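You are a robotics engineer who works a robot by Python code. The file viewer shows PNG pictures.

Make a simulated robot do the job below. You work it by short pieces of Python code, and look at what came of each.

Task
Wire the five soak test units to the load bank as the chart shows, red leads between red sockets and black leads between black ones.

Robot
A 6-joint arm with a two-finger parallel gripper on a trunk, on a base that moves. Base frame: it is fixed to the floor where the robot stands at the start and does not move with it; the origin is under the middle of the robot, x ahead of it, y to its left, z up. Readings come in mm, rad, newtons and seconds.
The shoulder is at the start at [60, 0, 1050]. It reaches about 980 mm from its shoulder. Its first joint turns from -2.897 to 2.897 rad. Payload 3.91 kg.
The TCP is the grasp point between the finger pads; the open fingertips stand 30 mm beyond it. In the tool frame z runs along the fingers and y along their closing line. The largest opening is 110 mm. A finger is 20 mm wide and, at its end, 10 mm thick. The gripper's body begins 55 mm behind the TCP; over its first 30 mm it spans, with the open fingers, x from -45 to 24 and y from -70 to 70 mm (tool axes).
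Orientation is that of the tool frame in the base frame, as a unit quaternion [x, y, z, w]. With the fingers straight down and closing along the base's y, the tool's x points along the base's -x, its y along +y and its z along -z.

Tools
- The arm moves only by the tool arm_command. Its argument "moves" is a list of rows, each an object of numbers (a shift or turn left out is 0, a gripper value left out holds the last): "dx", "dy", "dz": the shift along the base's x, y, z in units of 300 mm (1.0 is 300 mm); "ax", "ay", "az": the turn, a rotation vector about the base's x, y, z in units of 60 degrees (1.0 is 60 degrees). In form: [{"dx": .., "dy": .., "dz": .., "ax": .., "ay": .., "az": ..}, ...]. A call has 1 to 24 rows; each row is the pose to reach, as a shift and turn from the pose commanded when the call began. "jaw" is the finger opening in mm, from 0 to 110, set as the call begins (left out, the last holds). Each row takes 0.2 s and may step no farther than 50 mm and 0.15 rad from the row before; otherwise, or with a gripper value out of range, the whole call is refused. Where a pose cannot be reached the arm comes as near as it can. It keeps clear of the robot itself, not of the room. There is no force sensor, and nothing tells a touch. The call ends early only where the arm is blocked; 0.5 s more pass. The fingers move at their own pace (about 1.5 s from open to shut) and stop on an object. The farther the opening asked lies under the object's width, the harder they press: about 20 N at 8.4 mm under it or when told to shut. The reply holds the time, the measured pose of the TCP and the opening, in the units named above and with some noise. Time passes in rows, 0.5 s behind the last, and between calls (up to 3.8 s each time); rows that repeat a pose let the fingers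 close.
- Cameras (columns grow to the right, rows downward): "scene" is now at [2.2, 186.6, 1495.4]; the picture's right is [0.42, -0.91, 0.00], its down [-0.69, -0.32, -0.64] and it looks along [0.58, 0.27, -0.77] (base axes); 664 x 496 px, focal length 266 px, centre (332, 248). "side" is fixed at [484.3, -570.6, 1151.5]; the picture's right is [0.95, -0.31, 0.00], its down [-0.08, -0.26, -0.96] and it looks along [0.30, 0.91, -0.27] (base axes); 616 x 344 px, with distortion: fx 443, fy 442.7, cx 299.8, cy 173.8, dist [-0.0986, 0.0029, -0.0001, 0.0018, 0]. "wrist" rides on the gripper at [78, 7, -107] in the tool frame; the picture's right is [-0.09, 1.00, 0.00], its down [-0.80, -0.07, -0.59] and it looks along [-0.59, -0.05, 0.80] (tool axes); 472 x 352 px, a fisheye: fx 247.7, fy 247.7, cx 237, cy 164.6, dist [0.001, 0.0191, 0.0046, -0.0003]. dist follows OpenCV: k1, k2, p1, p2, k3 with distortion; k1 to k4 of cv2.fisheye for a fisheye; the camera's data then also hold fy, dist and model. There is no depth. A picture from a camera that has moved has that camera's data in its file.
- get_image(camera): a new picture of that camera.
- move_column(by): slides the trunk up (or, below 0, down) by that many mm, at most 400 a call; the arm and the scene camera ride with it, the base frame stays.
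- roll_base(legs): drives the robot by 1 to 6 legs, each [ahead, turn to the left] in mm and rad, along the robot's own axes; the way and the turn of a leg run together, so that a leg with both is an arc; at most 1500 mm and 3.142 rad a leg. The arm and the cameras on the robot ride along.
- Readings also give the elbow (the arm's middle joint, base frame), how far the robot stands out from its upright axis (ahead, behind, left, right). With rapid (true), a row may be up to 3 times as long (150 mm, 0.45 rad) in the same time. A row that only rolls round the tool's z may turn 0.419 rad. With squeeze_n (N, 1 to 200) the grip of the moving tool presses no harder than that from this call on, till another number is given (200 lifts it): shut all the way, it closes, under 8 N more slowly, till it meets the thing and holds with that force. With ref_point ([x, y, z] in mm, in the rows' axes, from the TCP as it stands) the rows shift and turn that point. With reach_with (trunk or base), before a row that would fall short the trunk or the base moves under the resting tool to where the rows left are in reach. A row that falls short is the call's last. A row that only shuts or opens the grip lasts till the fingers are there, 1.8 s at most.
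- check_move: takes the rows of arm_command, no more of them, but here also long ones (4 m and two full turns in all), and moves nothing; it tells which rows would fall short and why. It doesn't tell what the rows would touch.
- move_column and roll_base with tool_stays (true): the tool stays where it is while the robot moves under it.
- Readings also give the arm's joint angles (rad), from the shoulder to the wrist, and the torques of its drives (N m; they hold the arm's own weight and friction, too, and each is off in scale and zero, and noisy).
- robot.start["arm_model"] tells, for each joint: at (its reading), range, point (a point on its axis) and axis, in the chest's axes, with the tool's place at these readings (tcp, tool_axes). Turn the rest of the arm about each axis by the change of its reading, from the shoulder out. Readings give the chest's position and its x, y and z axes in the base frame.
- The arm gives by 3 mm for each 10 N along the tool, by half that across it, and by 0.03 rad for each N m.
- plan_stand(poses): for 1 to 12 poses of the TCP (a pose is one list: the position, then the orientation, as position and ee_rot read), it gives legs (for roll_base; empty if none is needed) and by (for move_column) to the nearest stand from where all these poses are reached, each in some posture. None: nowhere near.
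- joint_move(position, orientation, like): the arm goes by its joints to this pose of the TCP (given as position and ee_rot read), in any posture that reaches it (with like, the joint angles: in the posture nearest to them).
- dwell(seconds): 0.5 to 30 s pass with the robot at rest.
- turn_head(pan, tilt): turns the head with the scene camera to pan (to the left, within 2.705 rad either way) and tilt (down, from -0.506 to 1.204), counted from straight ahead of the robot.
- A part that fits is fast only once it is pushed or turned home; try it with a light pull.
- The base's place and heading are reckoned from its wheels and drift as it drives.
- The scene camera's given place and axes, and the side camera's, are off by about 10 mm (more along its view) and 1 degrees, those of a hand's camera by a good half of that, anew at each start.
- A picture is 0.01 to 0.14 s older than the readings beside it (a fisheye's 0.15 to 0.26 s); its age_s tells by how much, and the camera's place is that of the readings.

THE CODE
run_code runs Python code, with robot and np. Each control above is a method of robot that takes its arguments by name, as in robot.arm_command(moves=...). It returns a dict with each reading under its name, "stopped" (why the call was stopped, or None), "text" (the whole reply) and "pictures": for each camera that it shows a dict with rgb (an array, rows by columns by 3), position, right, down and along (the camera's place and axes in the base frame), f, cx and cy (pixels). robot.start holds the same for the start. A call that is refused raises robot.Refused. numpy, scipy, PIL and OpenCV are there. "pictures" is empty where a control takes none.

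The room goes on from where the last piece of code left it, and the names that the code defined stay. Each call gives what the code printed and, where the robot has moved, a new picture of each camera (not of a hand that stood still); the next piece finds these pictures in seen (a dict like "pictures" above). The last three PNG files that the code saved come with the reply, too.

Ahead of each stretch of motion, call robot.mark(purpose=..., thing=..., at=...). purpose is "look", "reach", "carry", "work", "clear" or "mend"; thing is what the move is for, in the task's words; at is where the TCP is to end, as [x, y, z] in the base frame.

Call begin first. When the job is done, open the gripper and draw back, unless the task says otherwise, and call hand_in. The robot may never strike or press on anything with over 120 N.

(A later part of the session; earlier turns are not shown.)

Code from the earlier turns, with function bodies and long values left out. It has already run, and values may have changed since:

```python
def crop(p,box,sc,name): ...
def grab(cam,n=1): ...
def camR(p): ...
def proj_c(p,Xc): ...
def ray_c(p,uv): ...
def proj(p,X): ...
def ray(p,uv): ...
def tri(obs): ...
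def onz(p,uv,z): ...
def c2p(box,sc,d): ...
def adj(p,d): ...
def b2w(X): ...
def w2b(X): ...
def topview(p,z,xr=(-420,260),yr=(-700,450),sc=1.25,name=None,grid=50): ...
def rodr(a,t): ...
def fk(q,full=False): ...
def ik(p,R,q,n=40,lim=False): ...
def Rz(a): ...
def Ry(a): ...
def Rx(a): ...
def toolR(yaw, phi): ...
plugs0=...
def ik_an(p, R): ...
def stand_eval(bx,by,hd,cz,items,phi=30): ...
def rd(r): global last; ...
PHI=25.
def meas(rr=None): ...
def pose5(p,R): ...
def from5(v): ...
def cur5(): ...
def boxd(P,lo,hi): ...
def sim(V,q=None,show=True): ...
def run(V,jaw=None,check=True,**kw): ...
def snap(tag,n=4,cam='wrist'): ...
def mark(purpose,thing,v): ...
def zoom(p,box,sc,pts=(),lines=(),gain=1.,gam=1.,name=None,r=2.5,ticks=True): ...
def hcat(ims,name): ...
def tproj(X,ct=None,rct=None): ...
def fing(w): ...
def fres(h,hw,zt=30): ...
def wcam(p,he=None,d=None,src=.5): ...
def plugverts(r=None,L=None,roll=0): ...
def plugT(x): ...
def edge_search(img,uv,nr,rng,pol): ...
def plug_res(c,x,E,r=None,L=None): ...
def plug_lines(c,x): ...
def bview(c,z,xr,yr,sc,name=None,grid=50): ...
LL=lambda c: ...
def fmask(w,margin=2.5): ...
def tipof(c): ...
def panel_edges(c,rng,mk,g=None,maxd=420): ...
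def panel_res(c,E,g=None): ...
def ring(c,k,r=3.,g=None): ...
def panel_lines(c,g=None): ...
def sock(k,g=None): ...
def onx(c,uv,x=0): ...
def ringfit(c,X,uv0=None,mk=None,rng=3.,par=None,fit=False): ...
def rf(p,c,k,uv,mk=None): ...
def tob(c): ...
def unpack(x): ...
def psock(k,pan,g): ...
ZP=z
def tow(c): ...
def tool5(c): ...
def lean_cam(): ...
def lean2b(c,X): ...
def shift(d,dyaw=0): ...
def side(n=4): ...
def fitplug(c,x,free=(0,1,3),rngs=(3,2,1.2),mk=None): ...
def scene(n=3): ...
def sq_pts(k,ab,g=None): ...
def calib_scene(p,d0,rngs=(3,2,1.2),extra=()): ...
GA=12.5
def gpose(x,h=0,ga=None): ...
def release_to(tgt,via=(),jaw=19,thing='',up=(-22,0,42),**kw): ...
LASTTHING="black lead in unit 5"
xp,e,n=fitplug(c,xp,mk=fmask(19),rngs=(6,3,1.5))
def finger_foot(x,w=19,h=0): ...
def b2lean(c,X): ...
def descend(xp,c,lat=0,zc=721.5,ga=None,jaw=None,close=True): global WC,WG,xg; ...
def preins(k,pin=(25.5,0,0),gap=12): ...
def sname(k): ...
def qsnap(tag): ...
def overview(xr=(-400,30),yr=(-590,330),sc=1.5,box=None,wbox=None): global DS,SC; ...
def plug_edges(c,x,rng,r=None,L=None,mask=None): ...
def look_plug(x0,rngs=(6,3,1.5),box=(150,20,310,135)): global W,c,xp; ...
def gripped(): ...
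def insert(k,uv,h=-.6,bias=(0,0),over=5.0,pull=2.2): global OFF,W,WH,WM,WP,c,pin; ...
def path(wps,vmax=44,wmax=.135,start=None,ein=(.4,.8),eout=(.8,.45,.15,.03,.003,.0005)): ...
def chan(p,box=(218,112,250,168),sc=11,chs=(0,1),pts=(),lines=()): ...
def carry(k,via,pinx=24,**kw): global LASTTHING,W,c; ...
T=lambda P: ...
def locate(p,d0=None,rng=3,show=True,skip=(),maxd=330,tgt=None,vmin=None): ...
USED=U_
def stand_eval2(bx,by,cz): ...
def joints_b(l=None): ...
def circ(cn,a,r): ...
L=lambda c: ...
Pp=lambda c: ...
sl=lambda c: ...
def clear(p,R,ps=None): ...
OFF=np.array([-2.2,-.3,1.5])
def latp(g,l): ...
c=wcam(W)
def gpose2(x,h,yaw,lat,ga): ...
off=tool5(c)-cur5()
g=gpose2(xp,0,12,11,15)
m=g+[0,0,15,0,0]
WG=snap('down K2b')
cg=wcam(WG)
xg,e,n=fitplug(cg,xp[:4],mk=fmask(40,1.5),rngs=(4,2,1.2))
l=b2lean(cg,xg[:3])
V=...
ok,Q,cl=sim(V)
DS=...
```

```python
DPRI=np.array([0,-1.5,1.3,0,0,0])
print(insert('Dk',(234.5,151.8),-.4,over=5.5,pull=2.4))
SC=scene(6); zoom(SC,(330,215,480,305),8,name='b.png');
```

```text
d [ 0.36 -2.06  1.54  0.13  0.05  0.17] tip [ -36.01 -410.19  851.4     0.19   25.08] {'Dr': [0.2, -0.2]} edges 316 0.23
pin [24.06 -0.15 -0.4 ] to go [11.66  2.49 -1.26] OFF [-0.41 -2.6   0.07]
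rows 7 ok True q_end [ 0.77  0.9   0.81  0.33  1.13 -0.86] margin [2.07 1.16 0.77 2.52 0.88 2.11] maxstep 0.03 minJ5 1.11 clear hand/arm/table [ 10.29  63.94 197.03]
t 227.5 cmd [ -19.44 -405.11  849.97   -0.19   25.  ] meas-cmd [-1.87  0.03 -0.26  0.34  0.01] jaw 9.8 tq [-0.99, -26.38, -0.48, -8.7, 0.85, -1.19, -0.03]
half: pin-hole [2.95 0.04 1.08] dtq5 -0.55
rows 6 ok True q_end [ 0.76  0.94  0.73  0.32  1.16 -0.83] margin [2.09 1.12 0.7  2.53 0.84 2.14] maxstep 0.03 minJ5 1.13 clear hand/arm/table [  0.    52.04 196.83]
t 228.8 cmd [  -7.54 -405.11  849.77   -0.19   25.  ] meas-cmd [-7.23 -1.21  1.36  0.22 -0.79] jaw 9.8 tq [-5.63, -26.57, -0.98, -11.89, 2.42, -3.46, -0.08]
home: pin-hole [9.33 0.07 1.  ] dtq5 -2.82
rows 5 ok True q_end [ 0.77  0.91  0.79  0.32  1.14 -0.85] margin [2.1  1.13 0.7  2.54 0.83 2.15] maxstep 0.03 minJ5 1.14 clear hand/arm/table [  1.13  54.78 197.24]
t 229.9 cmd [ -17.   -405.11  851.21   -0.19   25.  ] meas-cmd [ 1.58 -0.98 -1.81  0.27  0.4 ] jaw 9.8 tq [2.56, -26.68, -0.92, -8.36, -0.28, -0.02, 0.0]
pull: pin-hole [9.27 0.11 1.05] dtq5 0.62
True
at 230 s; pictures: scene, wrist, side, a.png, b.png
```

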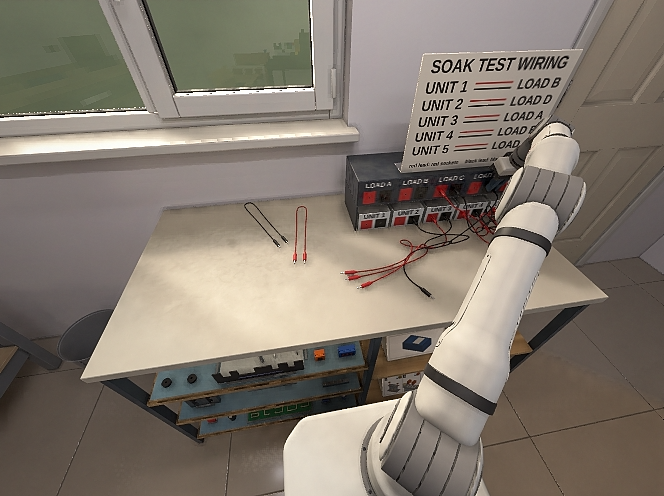

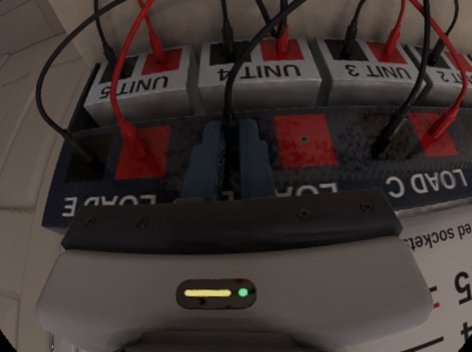

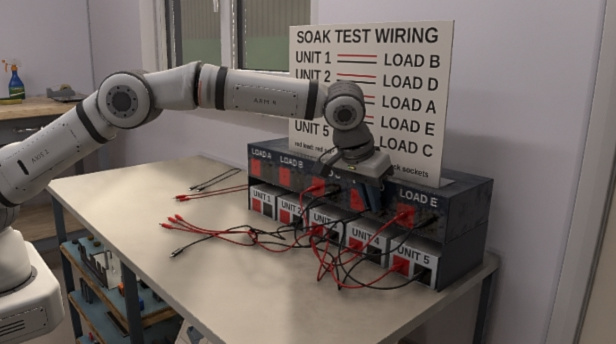

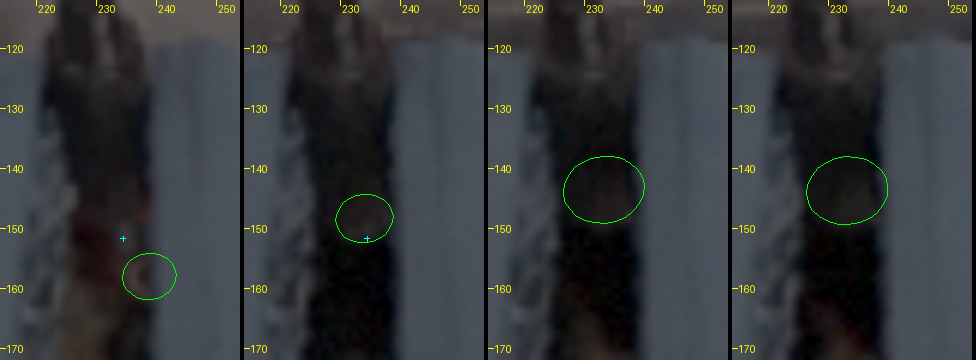

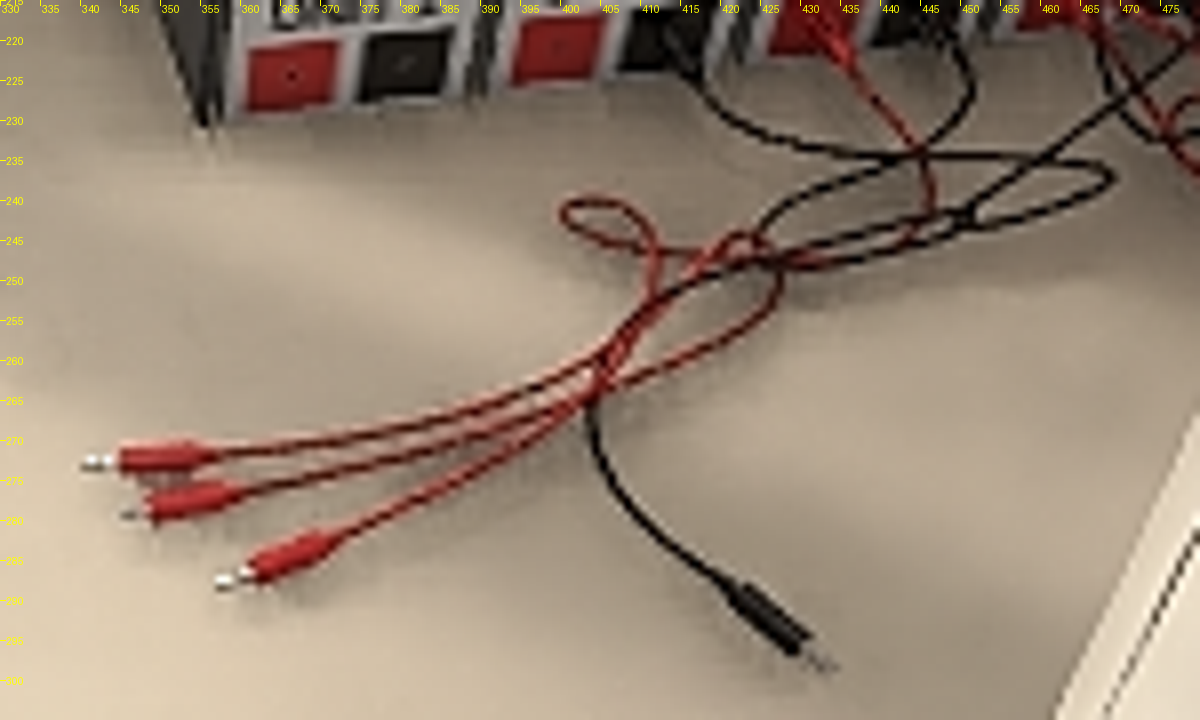

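```python
import inspect
print(cur5(), USED, OFF, DPRI)
print(plugs0)
```

```text
[ -17.   -405.11  851.21   -0.19   25.  ] {'Ek', 'U4r', 'U2k', 'U3r', 'U4k', 'Ck', 'Dk', 'Er', 'U5r', 'Cr', 'U5k', 'U3k'} [-0.41 -2.6   0.07] [ 0.  -1.5  1.3  0.   0.   0. ]
{'R5a': (-179, -427, -52), 'R5b': (-194, -447, -52), 'R4a': (-101, -281, 28), 'R4b': (-96, -311, 28), 'K5a': (-264, -190, 86), 'K5b': (-300, -196, 87), 'K4a': (-206, 27, 90), 'K4b': (-236, 26, 90), 'K3a': (-140, -110, -93), 'K3b': array([-196.48, -137.73,  724.58,  -64.11,    0.  ]), 'R3a': array([-247.89,   78.9 ,  724.58,  140.81,    0.  ]), 'R3b': (-254, 84, 168), 'R2a': array([-177.28,  117.61,  724.58,  115.42,    0.  ]), 'R2b': array([-211.5 ,  124.36,  724.58,  103.67,    0.  ]), 'R1a': array([-115.28,  253.82,  724.58,  168.27,    0.  ]), 'R1b': array([-117.09,  223.48,  724.58,  172.93,    0.  ]), 'K1a': array([ -32.16,  303.91,  724.58, -153.08,    0.  ]), 'K1b': array([ -23.8 ,  274.12,  724.58, -154.  ,    0.  ]), 'K2a': array([144.56, 129.06, 724.58,  29.82,   0.  ]), 'K2b': array([152.88, 111.46, 724.58,  26.02,   0.  ])}
at 230 s; pictures: none, as the robot has not moved
```

```python
overview(xr=(-400,60),yr=(-590,340),sc=1.5)
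from PIL import Image
Image.fromarray(np.clip(SC['rgb'],0,255).astype(np.uint8)).resize((1328,992),Image.LANCZOS).save('a.png')
Image.fromarray(np.clip(DS['rgb'],0,255).astype(np.uint8)).resize((1232,688),Image.LANCZOS).save('c.png')
```

```text
at 230 s; pictures: b.png, a.png, c.png
```

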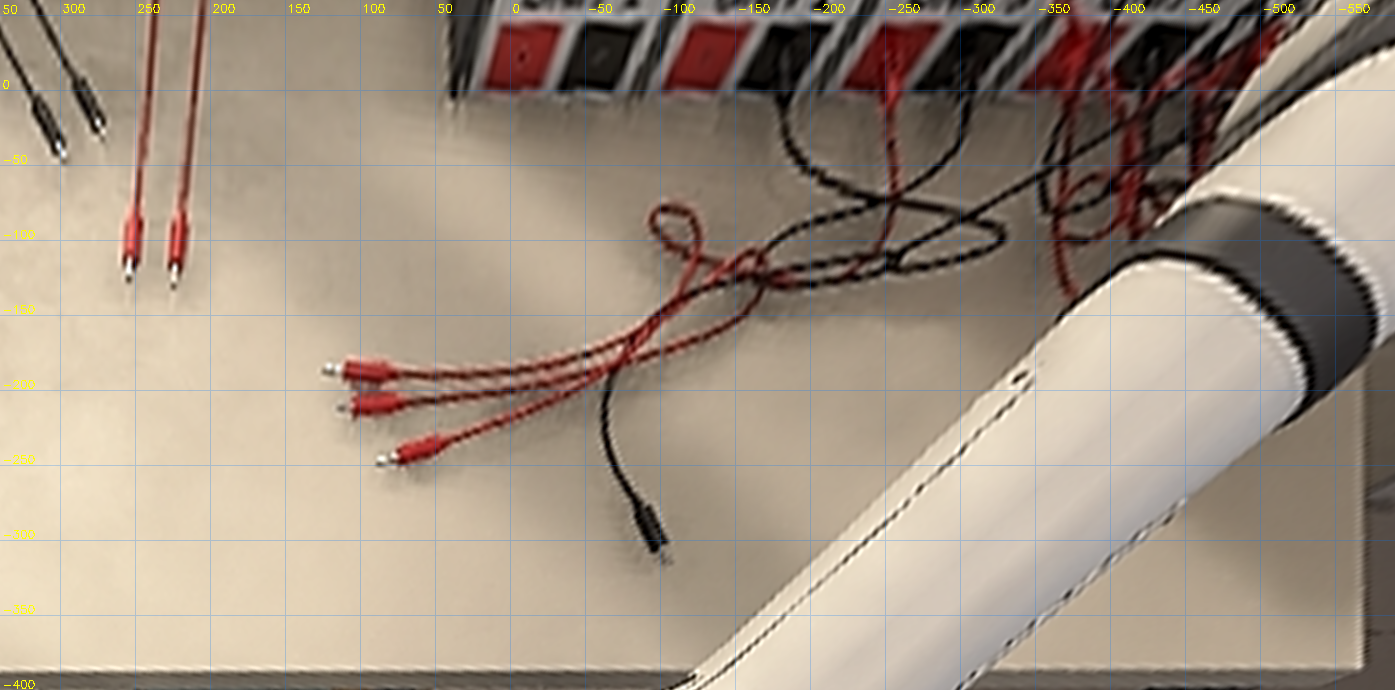

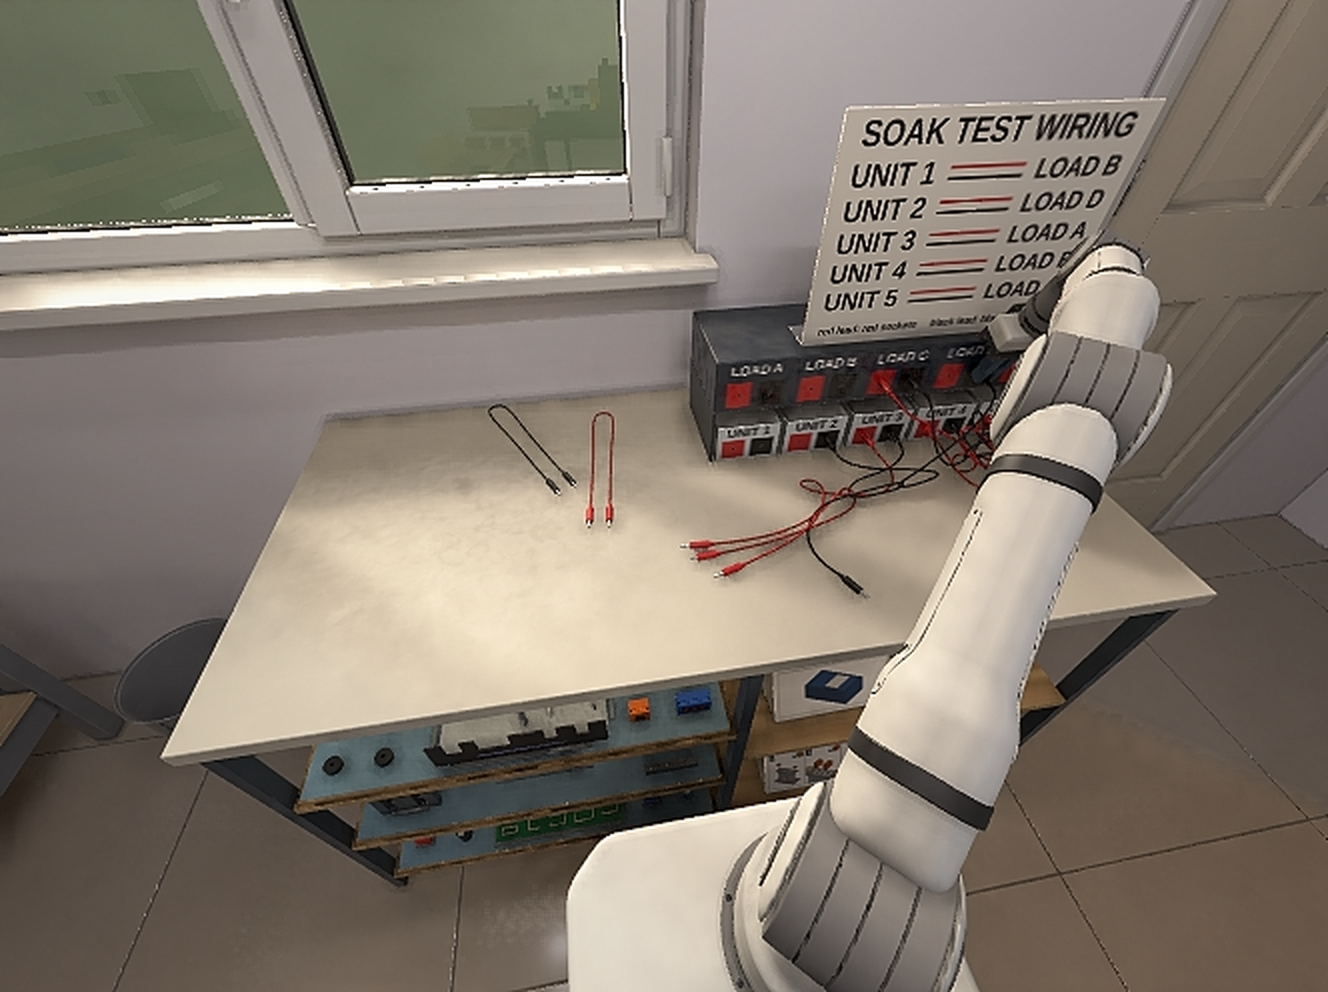

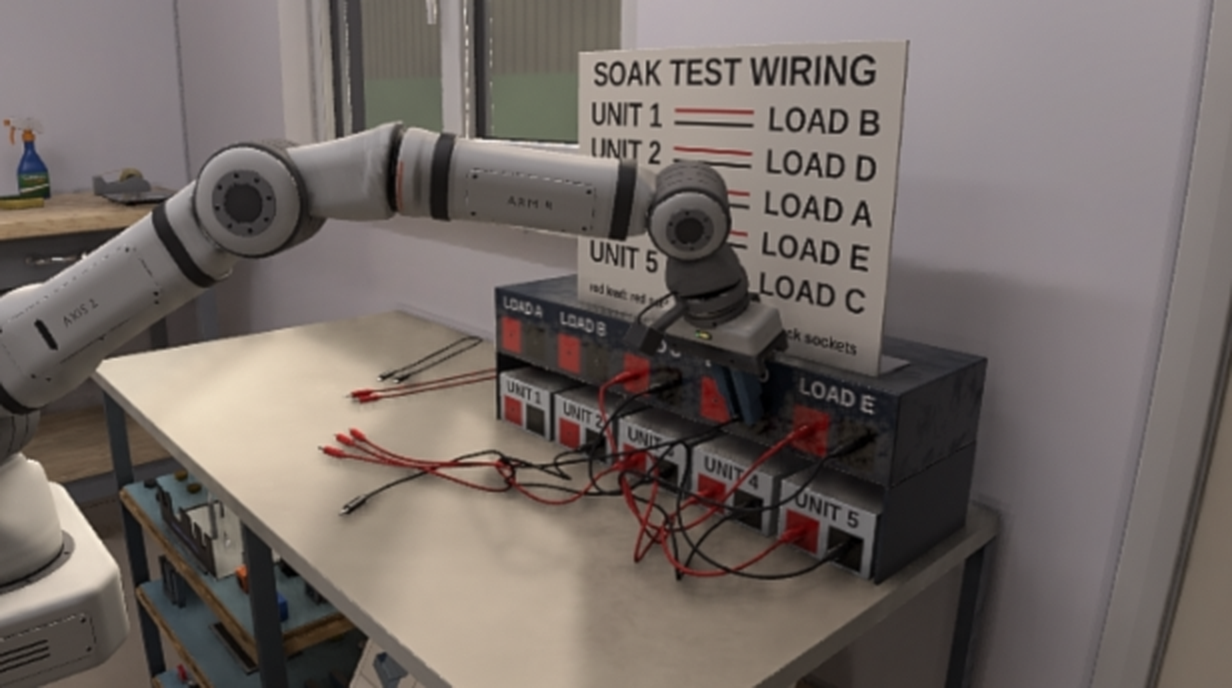

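```python
SC=scene(10); DS=side(10)
bview(SC,ZP,(-320,10),(-340,140),3,'b.png')
zoom(DS,(150,195,340,270),7.5,name='c.png',ticks=False)
zoom(SC,(335,215,475,305),10,name='a.png',ticks=False)
for nm,x in dict(R2a=(-187,111,88),R2b=(-211,106,95),R3a=(-245,77,108),K3b=(-303,-101,-150)).items():
    print(nm,fitplug(SC,[x[0],x[1],ZP,x[2]]))
```

```text
R2a (array([-186.49,  110.6 ,  724.58,   83.23,    0.  ]), np.float64(0.14064449642011118), 19)
R2b (array([-214.03,  103.33,  724.58,  104.61,    0.  ]), np.float64(0.6648399028475375), 19)
R3a (array([-244.36,   74.37,  724.58,  106.2 ,    0.  ]), np.float64(0.19824534588317064), 20)
K3b (array([-304.23,  -99.32,  724.58, -153.7 ,    0.  ]), np.float64(0.18705577953534716), 21)
at 230 s; pictures: b.png, c.png, a.png
```

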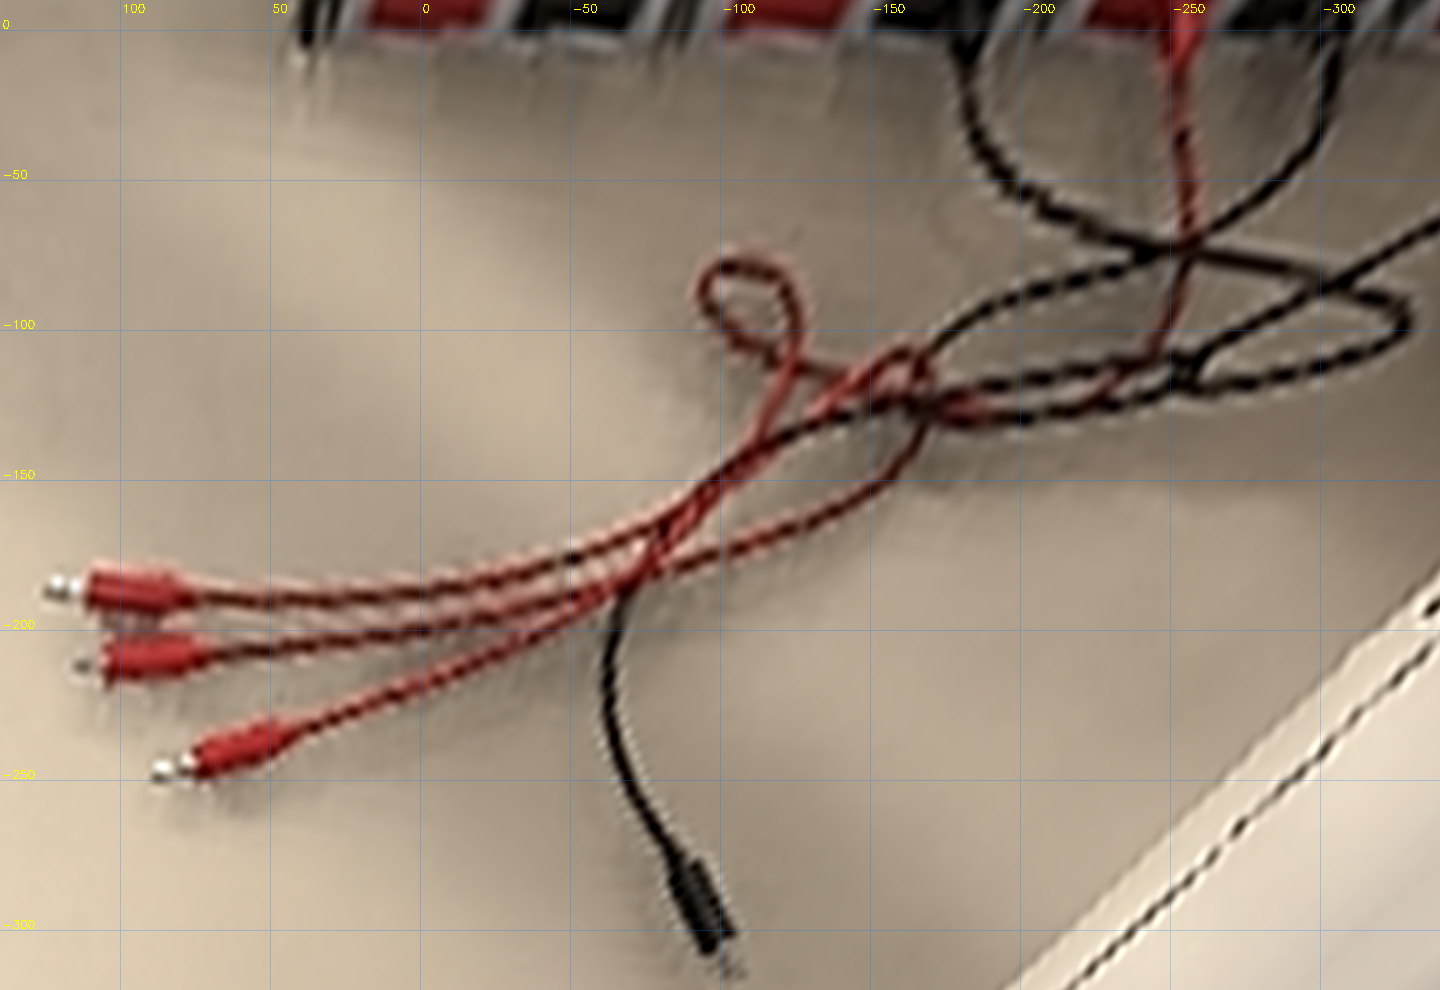

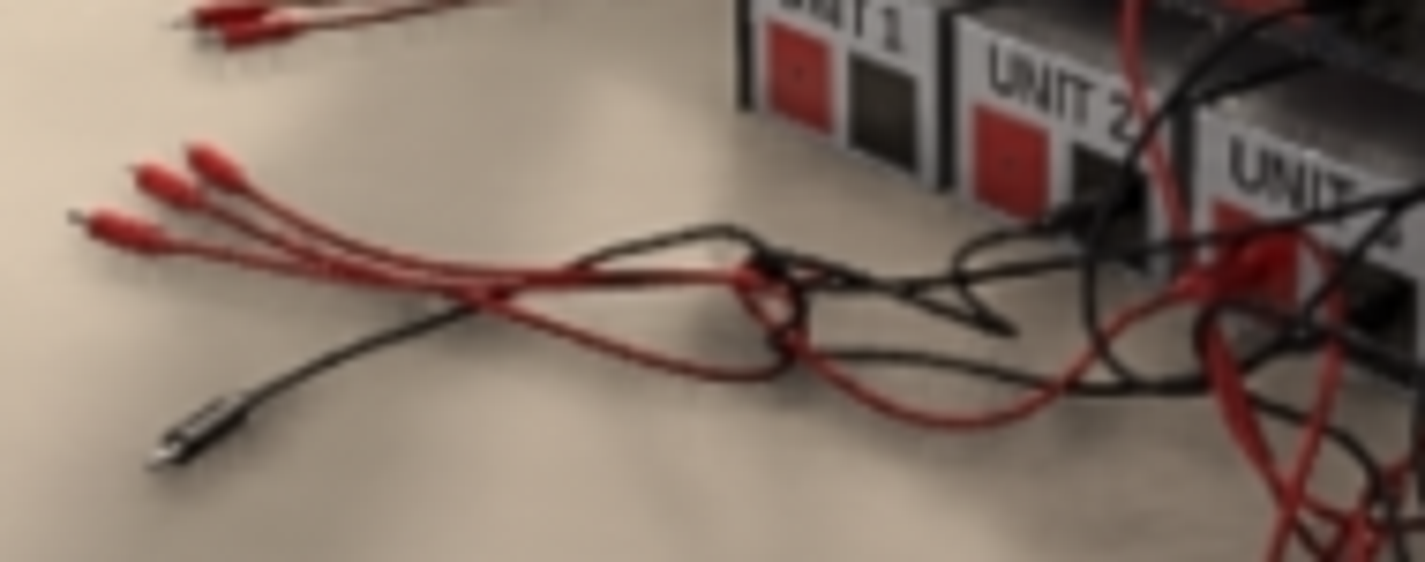

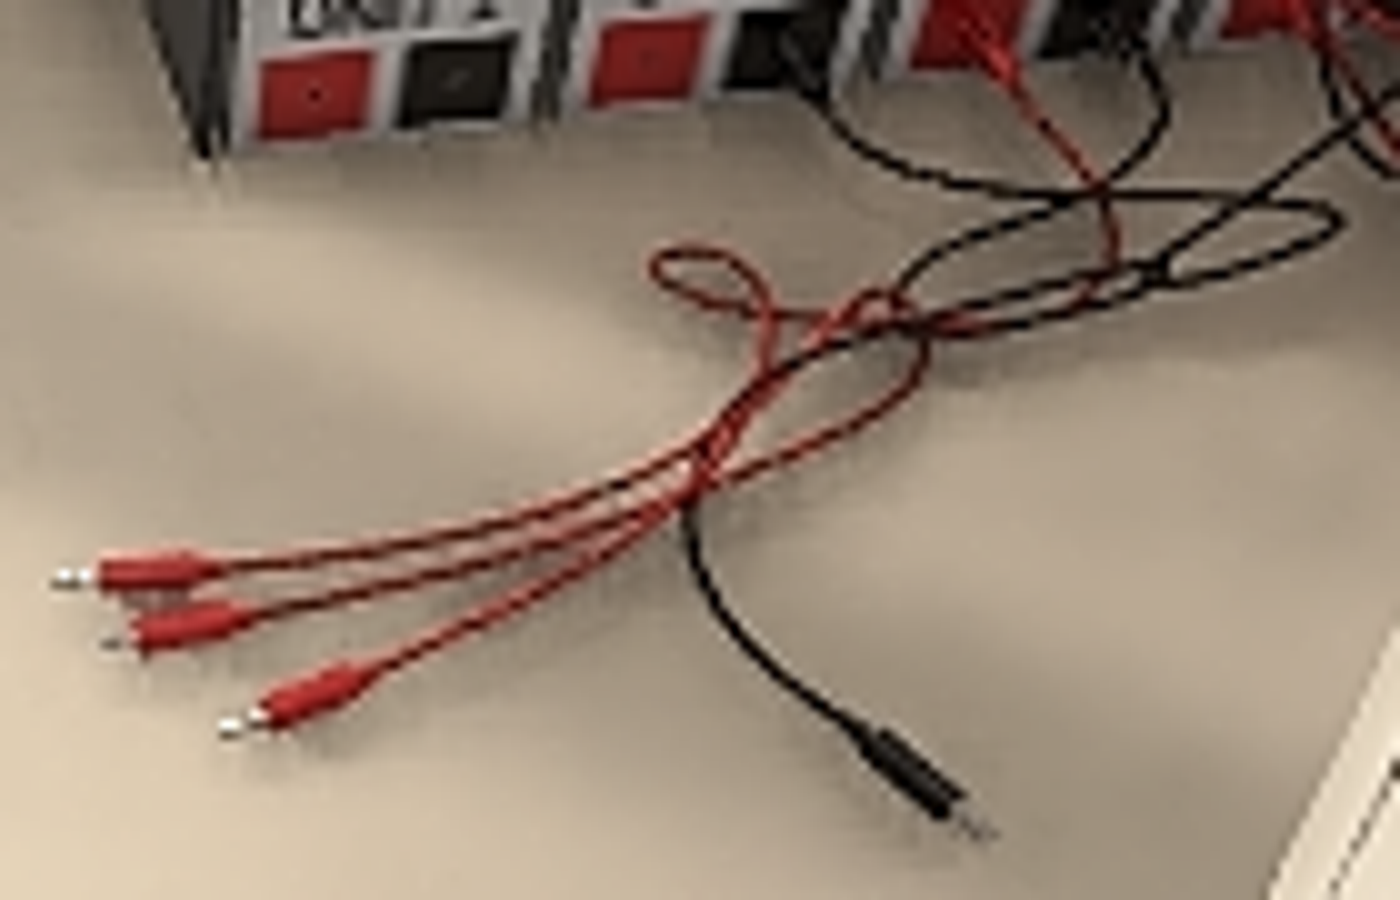

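```python
x0,e,n=fitplug(SC,[-187,111,ZP,86])
v0=cur5(); a=v0.copy(); a[:3]+=(-22,0,42)
mid=[-160,-150,822,58,PHI]
V=path([a,[-95,-310,885,18,PHI],mid],eout=(.8,.5,.2,.03,.003))
ok,Q,cl=sim(V); assert ok
ok2,_,_=sim(path([gpose(x0,38)],start=np.array(mid,float)),q=Q[-1]); assert ok2
mark('clear',LASTTHING,a); run([v0],jaw=19,check=False)
mark('reach','red lead for unit 2',gpose(x0)); run(V)
W=snap('tangle',8)
zoom(W,(80,120,400,352),4.4,gam=.8,name='a.png',ticks=False)
```

```text
rows 14 ok True q_end [ 0.66  0.41  1.74  0.5   1.09 -1.92] margin [2.07 1.15 0.75 2.37 0.81 1.08] maxstep 0.23 minJ5 1.09 clear hand/arm/table [ 13.45  67.1  169.05]
rows 12 ok True q_end [ 0.2   0.32  2.08  0.59  0.86 -2.06] margin [2.2  1.65 0.48 2.28 0.92 0.94] maxstep 0.08 minJ5 0.86 clear hand/arm/table [122.34 148.69 109.64]
t 230.7 cmd [ -17.   -405.11  851.21   -0.19   25.  ] meas-cmd [-0.2  -0.38 -1.32 -0.25 -0.12] jaw 18.8 tq [0.62, -26.74, -0.75, -9.58, 0.17, -0.4, -0.04]
rows 14 ok True q_end [ 0.66  0.41  1.74  0.5   1.09 -1.92] margin [2.07 1.15 0.75 2.37 0.81 1.08] maxstep 0.23 minJ5 1.09 clear hand/arm/table [ 13.45  67.1  169.05]
t 233.6 cmd [-160. -150.  822.   58.   25.] meas-cmd [-0.15 -1.43 -0.86  0.09  0.12] jaw 18.8 tq [0.21, -18.31, -0.59, -7.35, 0.46, -0.1, -0.1]
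cam in tool (meas) [  77.52    7.79 -106.38] (cmd) [  79.36    7.05 -105.98] rot [-0.08 -0.04 -0.12] [ 0.05 -0.1  -0.04]
at 234 s; pictures: scene, wrist, side, a.png
```

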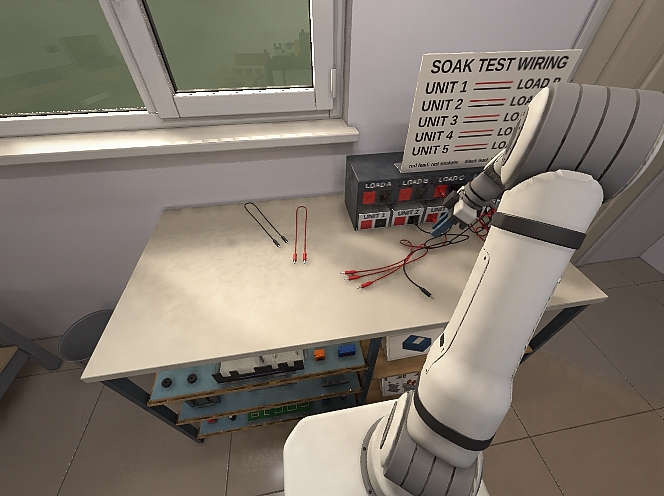

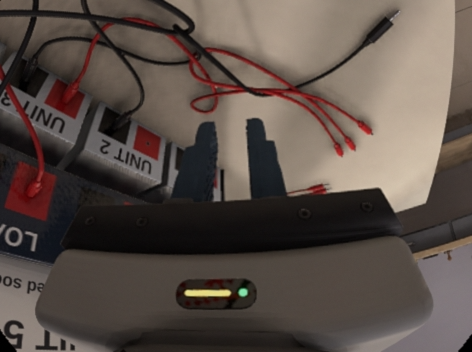

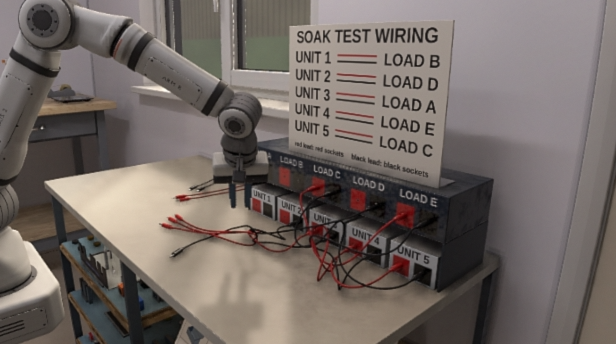

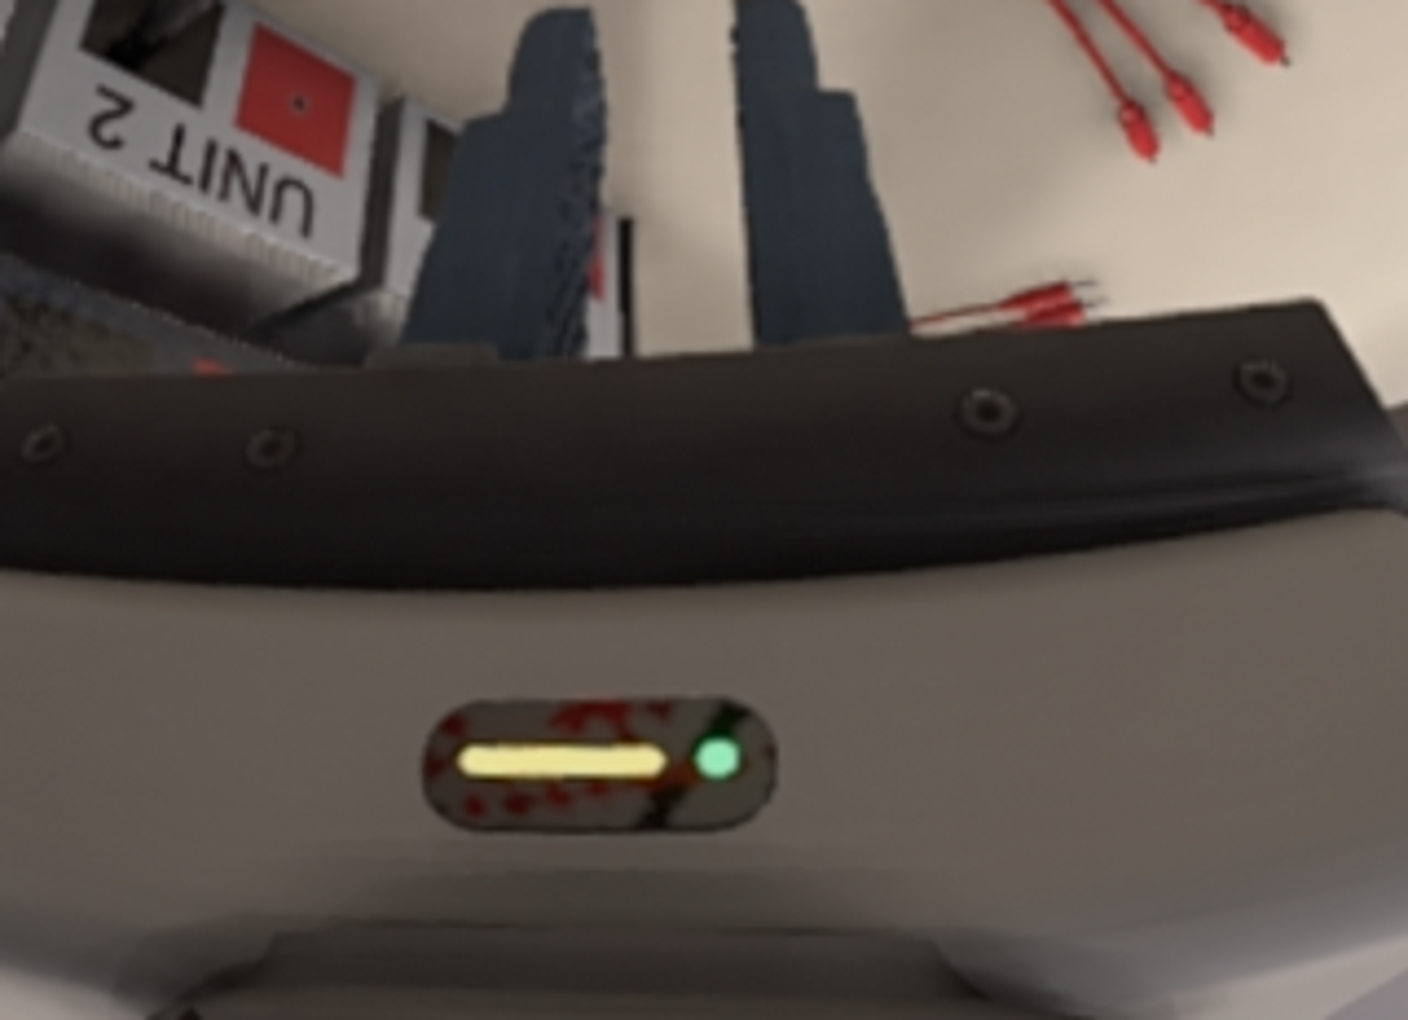

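```python
zoom(W,(40,0,400,165),4,gam=.8,name='a.png',ticks=False)
zoom(W,(150,10,340,125),7.5,gam=.7,name='b.png',ticks=False)
DS=side(8); zoom(DS,(150,195,340,270),7.5,name='c.png',ticks=False)
```

```text
at 234 s; pictures: a.png, b.png, c.png
```

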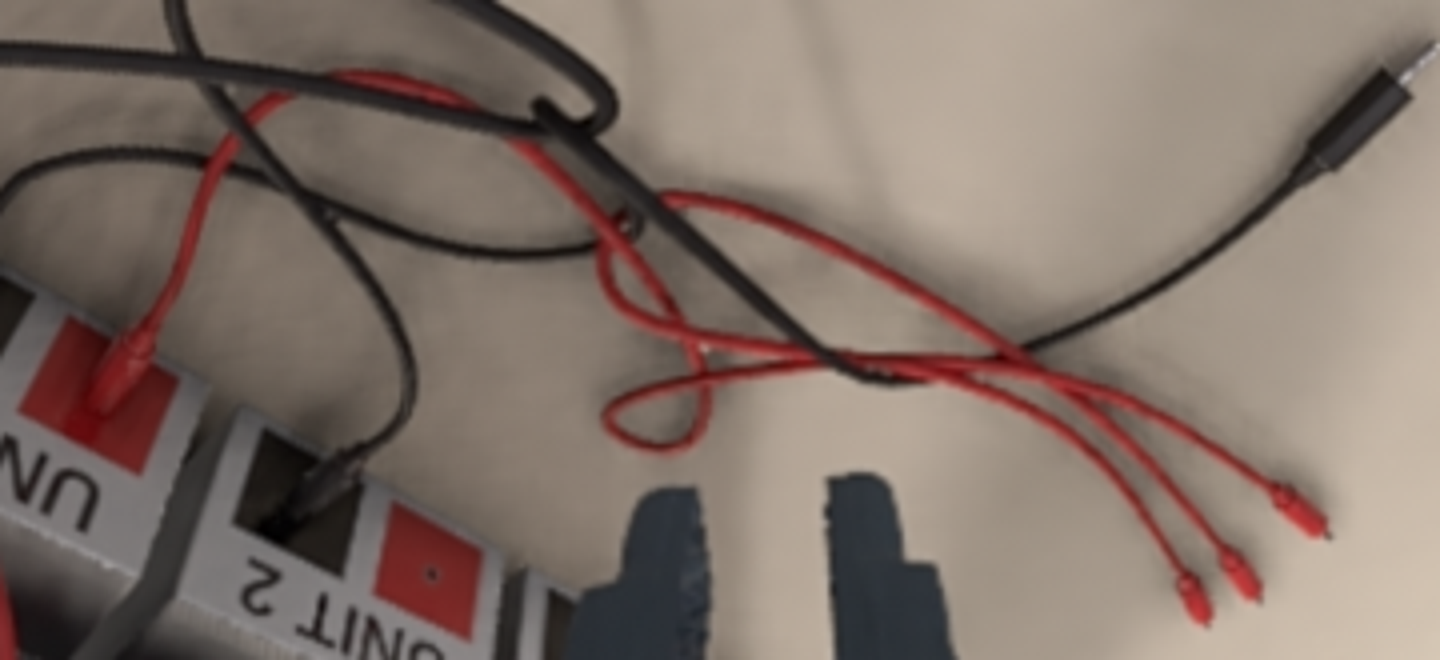

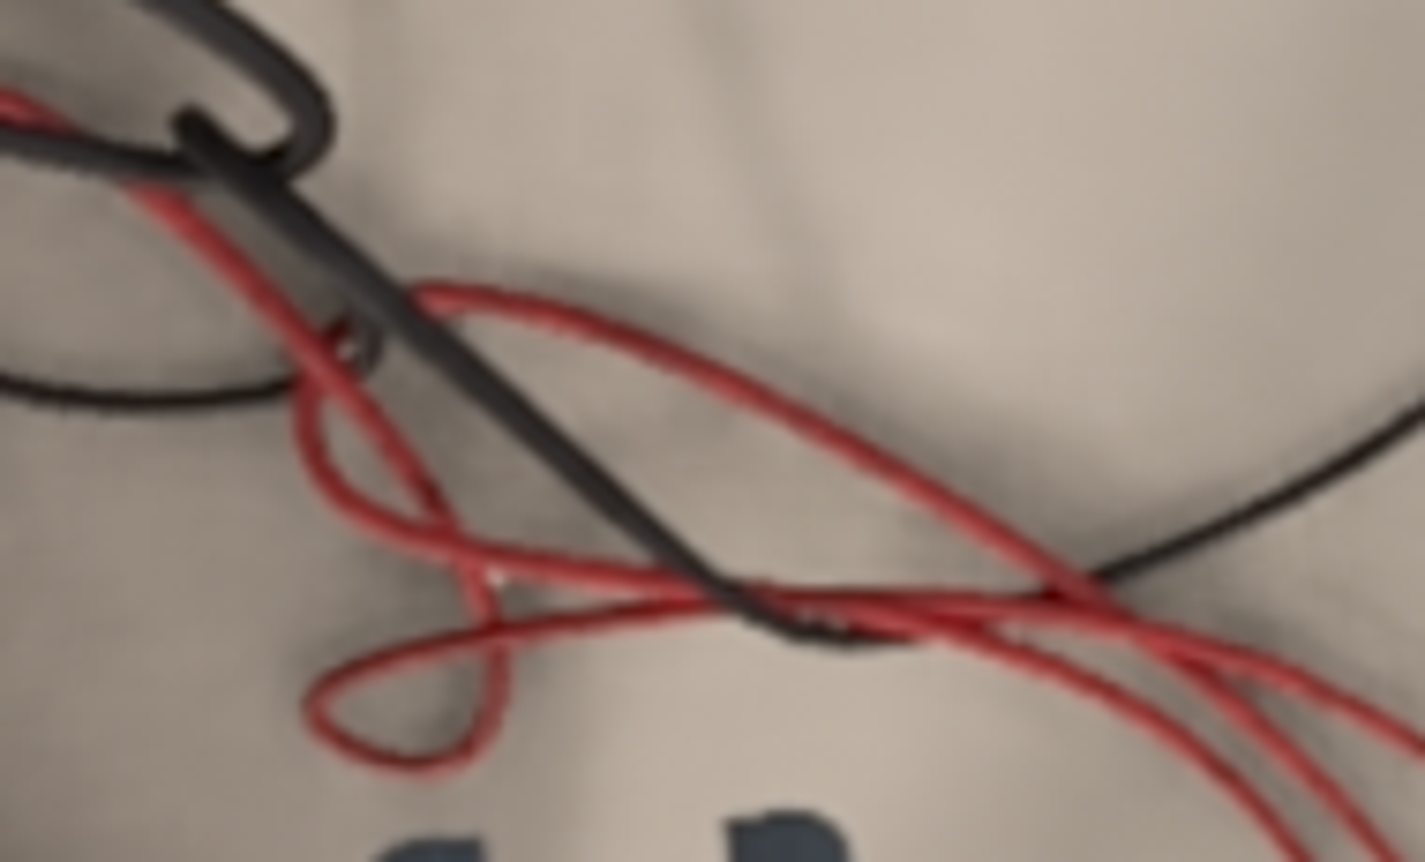

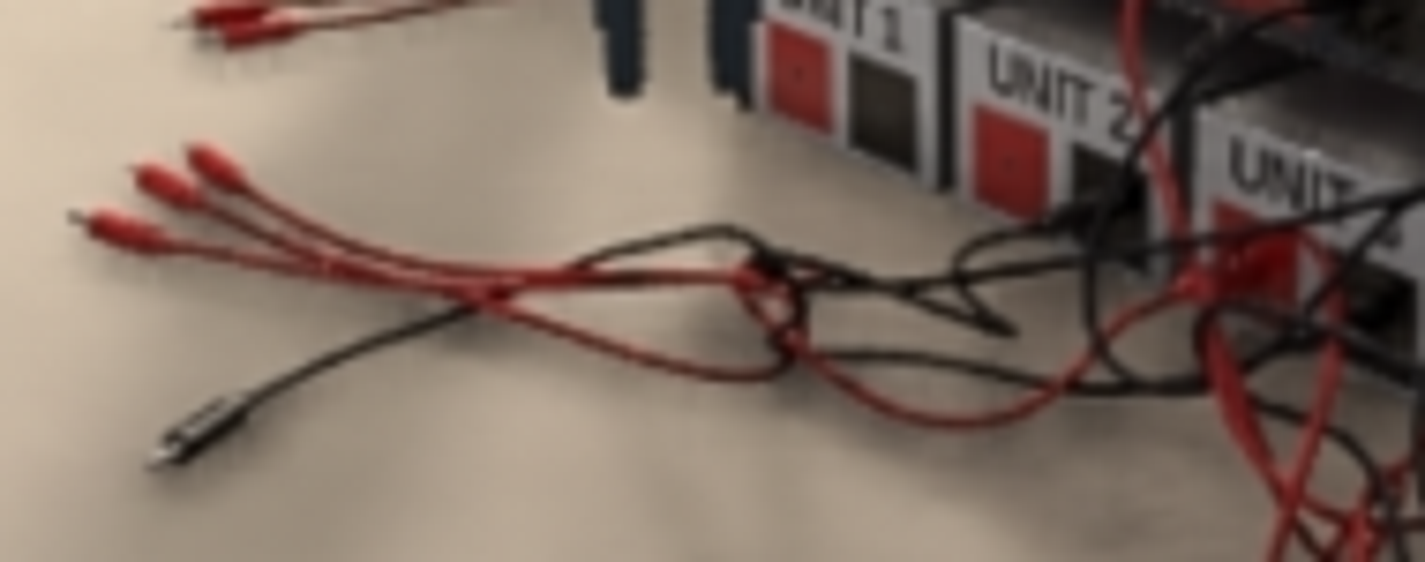

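```python
run(path([[-178,-20,800,75,PHI],gpose(x0,38)]))
look_plug(x0)
```

```text
rows 12 ok True q_end [ 0.2   0.32  2.08  0.59  0.87 -2.06] margin [2.2  1.65 0.48 2.28 0.92 0.93] maxstep 0.08 minJ5 0.87 clear hand/arm/table [122.53 148.44 109.64]
t 236.1 cmd [-187.97   98.18  762.58   83.23   25.  ] meas-cmd [-0.71 -1.69 -1.86 -0.09  0.05] jaw 18.8 tq [1.1, -14.77, -0.6, -6.97, 0.36, 0.08, -0.09]
cam in tool (meas) [  77.48    7.47 -106.31] (cmd) [  79.97    8.38 -105.29] rot [ 0.06  0.06 -0.01] [0.12 0.2  0.06]
plug [-186.72  109.27  724.58   86.3     0.  ] rms 0.31 61 tip [-188.75   97.05  760.92   83.11   25.08] pitch-free [-186.72  109.21  724.58   86.27   -0.31]
at 236 s; pictures: scene, wrist, side, a.png
```

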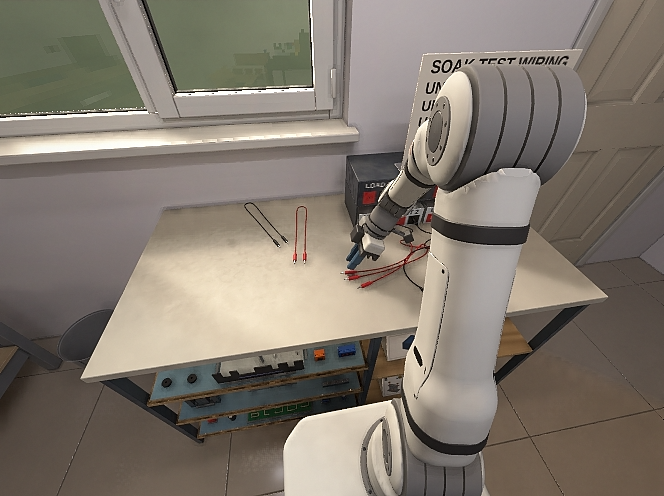

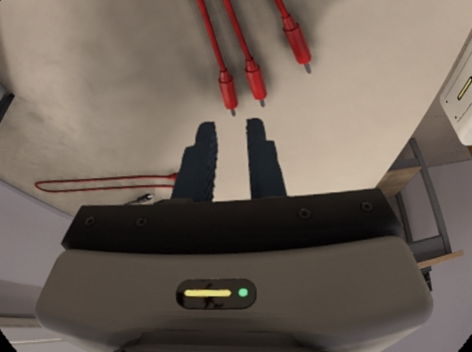

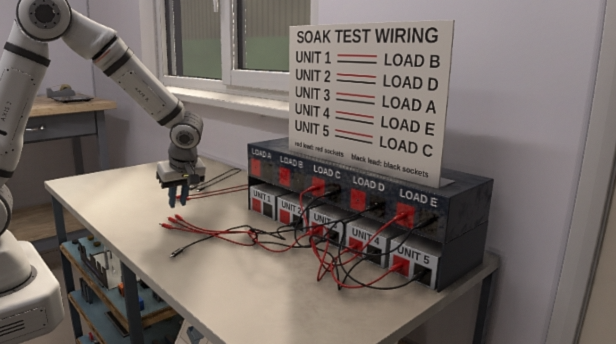

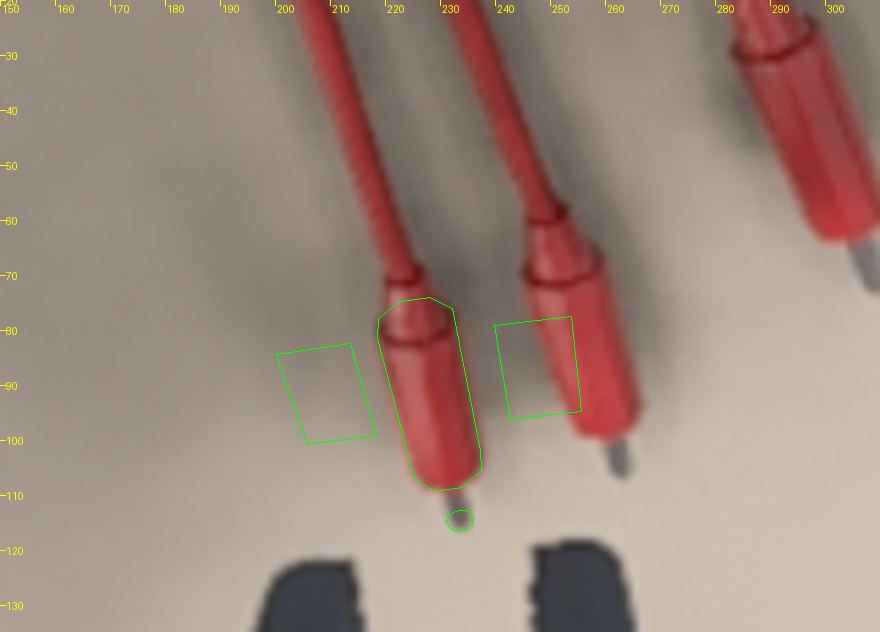

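```python
xb,e,n=fitplug(c,[-209,106,ZP,93],mk=fmask(last['gripper_width']),rngs=(5,3,1.5)); print(xb,e,n)
xc,e,n=fitplug(c,[-244,75,ZP,106],mk=fmask(last['gripper_width']),rngs=(5,3,1.5)); print(xc,e,n)
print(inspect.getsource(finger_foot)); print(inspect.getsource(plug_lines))
a=np.radians(xp[3]); ex=np.array([np.cos(a),np.sin(a)]); ey=np.array([-np.sin(a),np.cos(a)])
b=np.radians(xb[3])
for s in (0,10,20,28):
    q=xb[:2]-s*np.array([np.cos(b),np.sin(b)])-xp[:2]; print(s,q@ex,q@ey)
zoom(W,(190,40,290,130),11,lines=plug_lines(c,xp)+plug_lines(c,xb),gam=.7,name='a.png')
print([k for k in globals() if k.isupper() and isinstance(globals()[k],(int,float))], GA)
```

```text
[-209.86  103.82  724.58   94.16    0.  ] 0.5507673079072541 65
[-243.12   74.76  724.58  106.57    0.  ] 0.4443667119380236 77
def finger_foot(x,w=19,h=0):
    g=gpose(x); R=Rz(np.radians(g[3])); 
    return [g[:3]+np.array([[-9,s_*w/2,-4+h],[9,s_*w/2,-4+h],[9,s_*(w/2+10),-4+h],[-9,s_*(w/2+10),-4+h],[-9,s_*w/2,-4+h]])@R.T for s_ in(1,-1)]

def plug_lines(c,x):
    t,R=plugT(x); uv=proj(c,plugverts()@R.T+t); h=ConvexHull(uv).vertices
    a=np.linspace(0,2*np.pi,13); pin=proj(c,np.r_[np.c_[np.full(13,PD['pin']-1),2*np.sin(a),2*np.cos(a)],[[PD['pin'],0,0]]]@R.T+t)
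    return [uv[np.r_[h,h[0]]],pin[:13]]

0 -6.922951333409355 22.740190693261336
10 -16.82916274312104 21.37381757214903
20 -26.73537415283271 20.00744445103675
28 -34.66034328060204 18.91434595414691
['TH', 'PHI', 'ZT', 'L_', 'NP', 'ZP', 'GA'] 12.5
at 236 s; pictures: a.png
```

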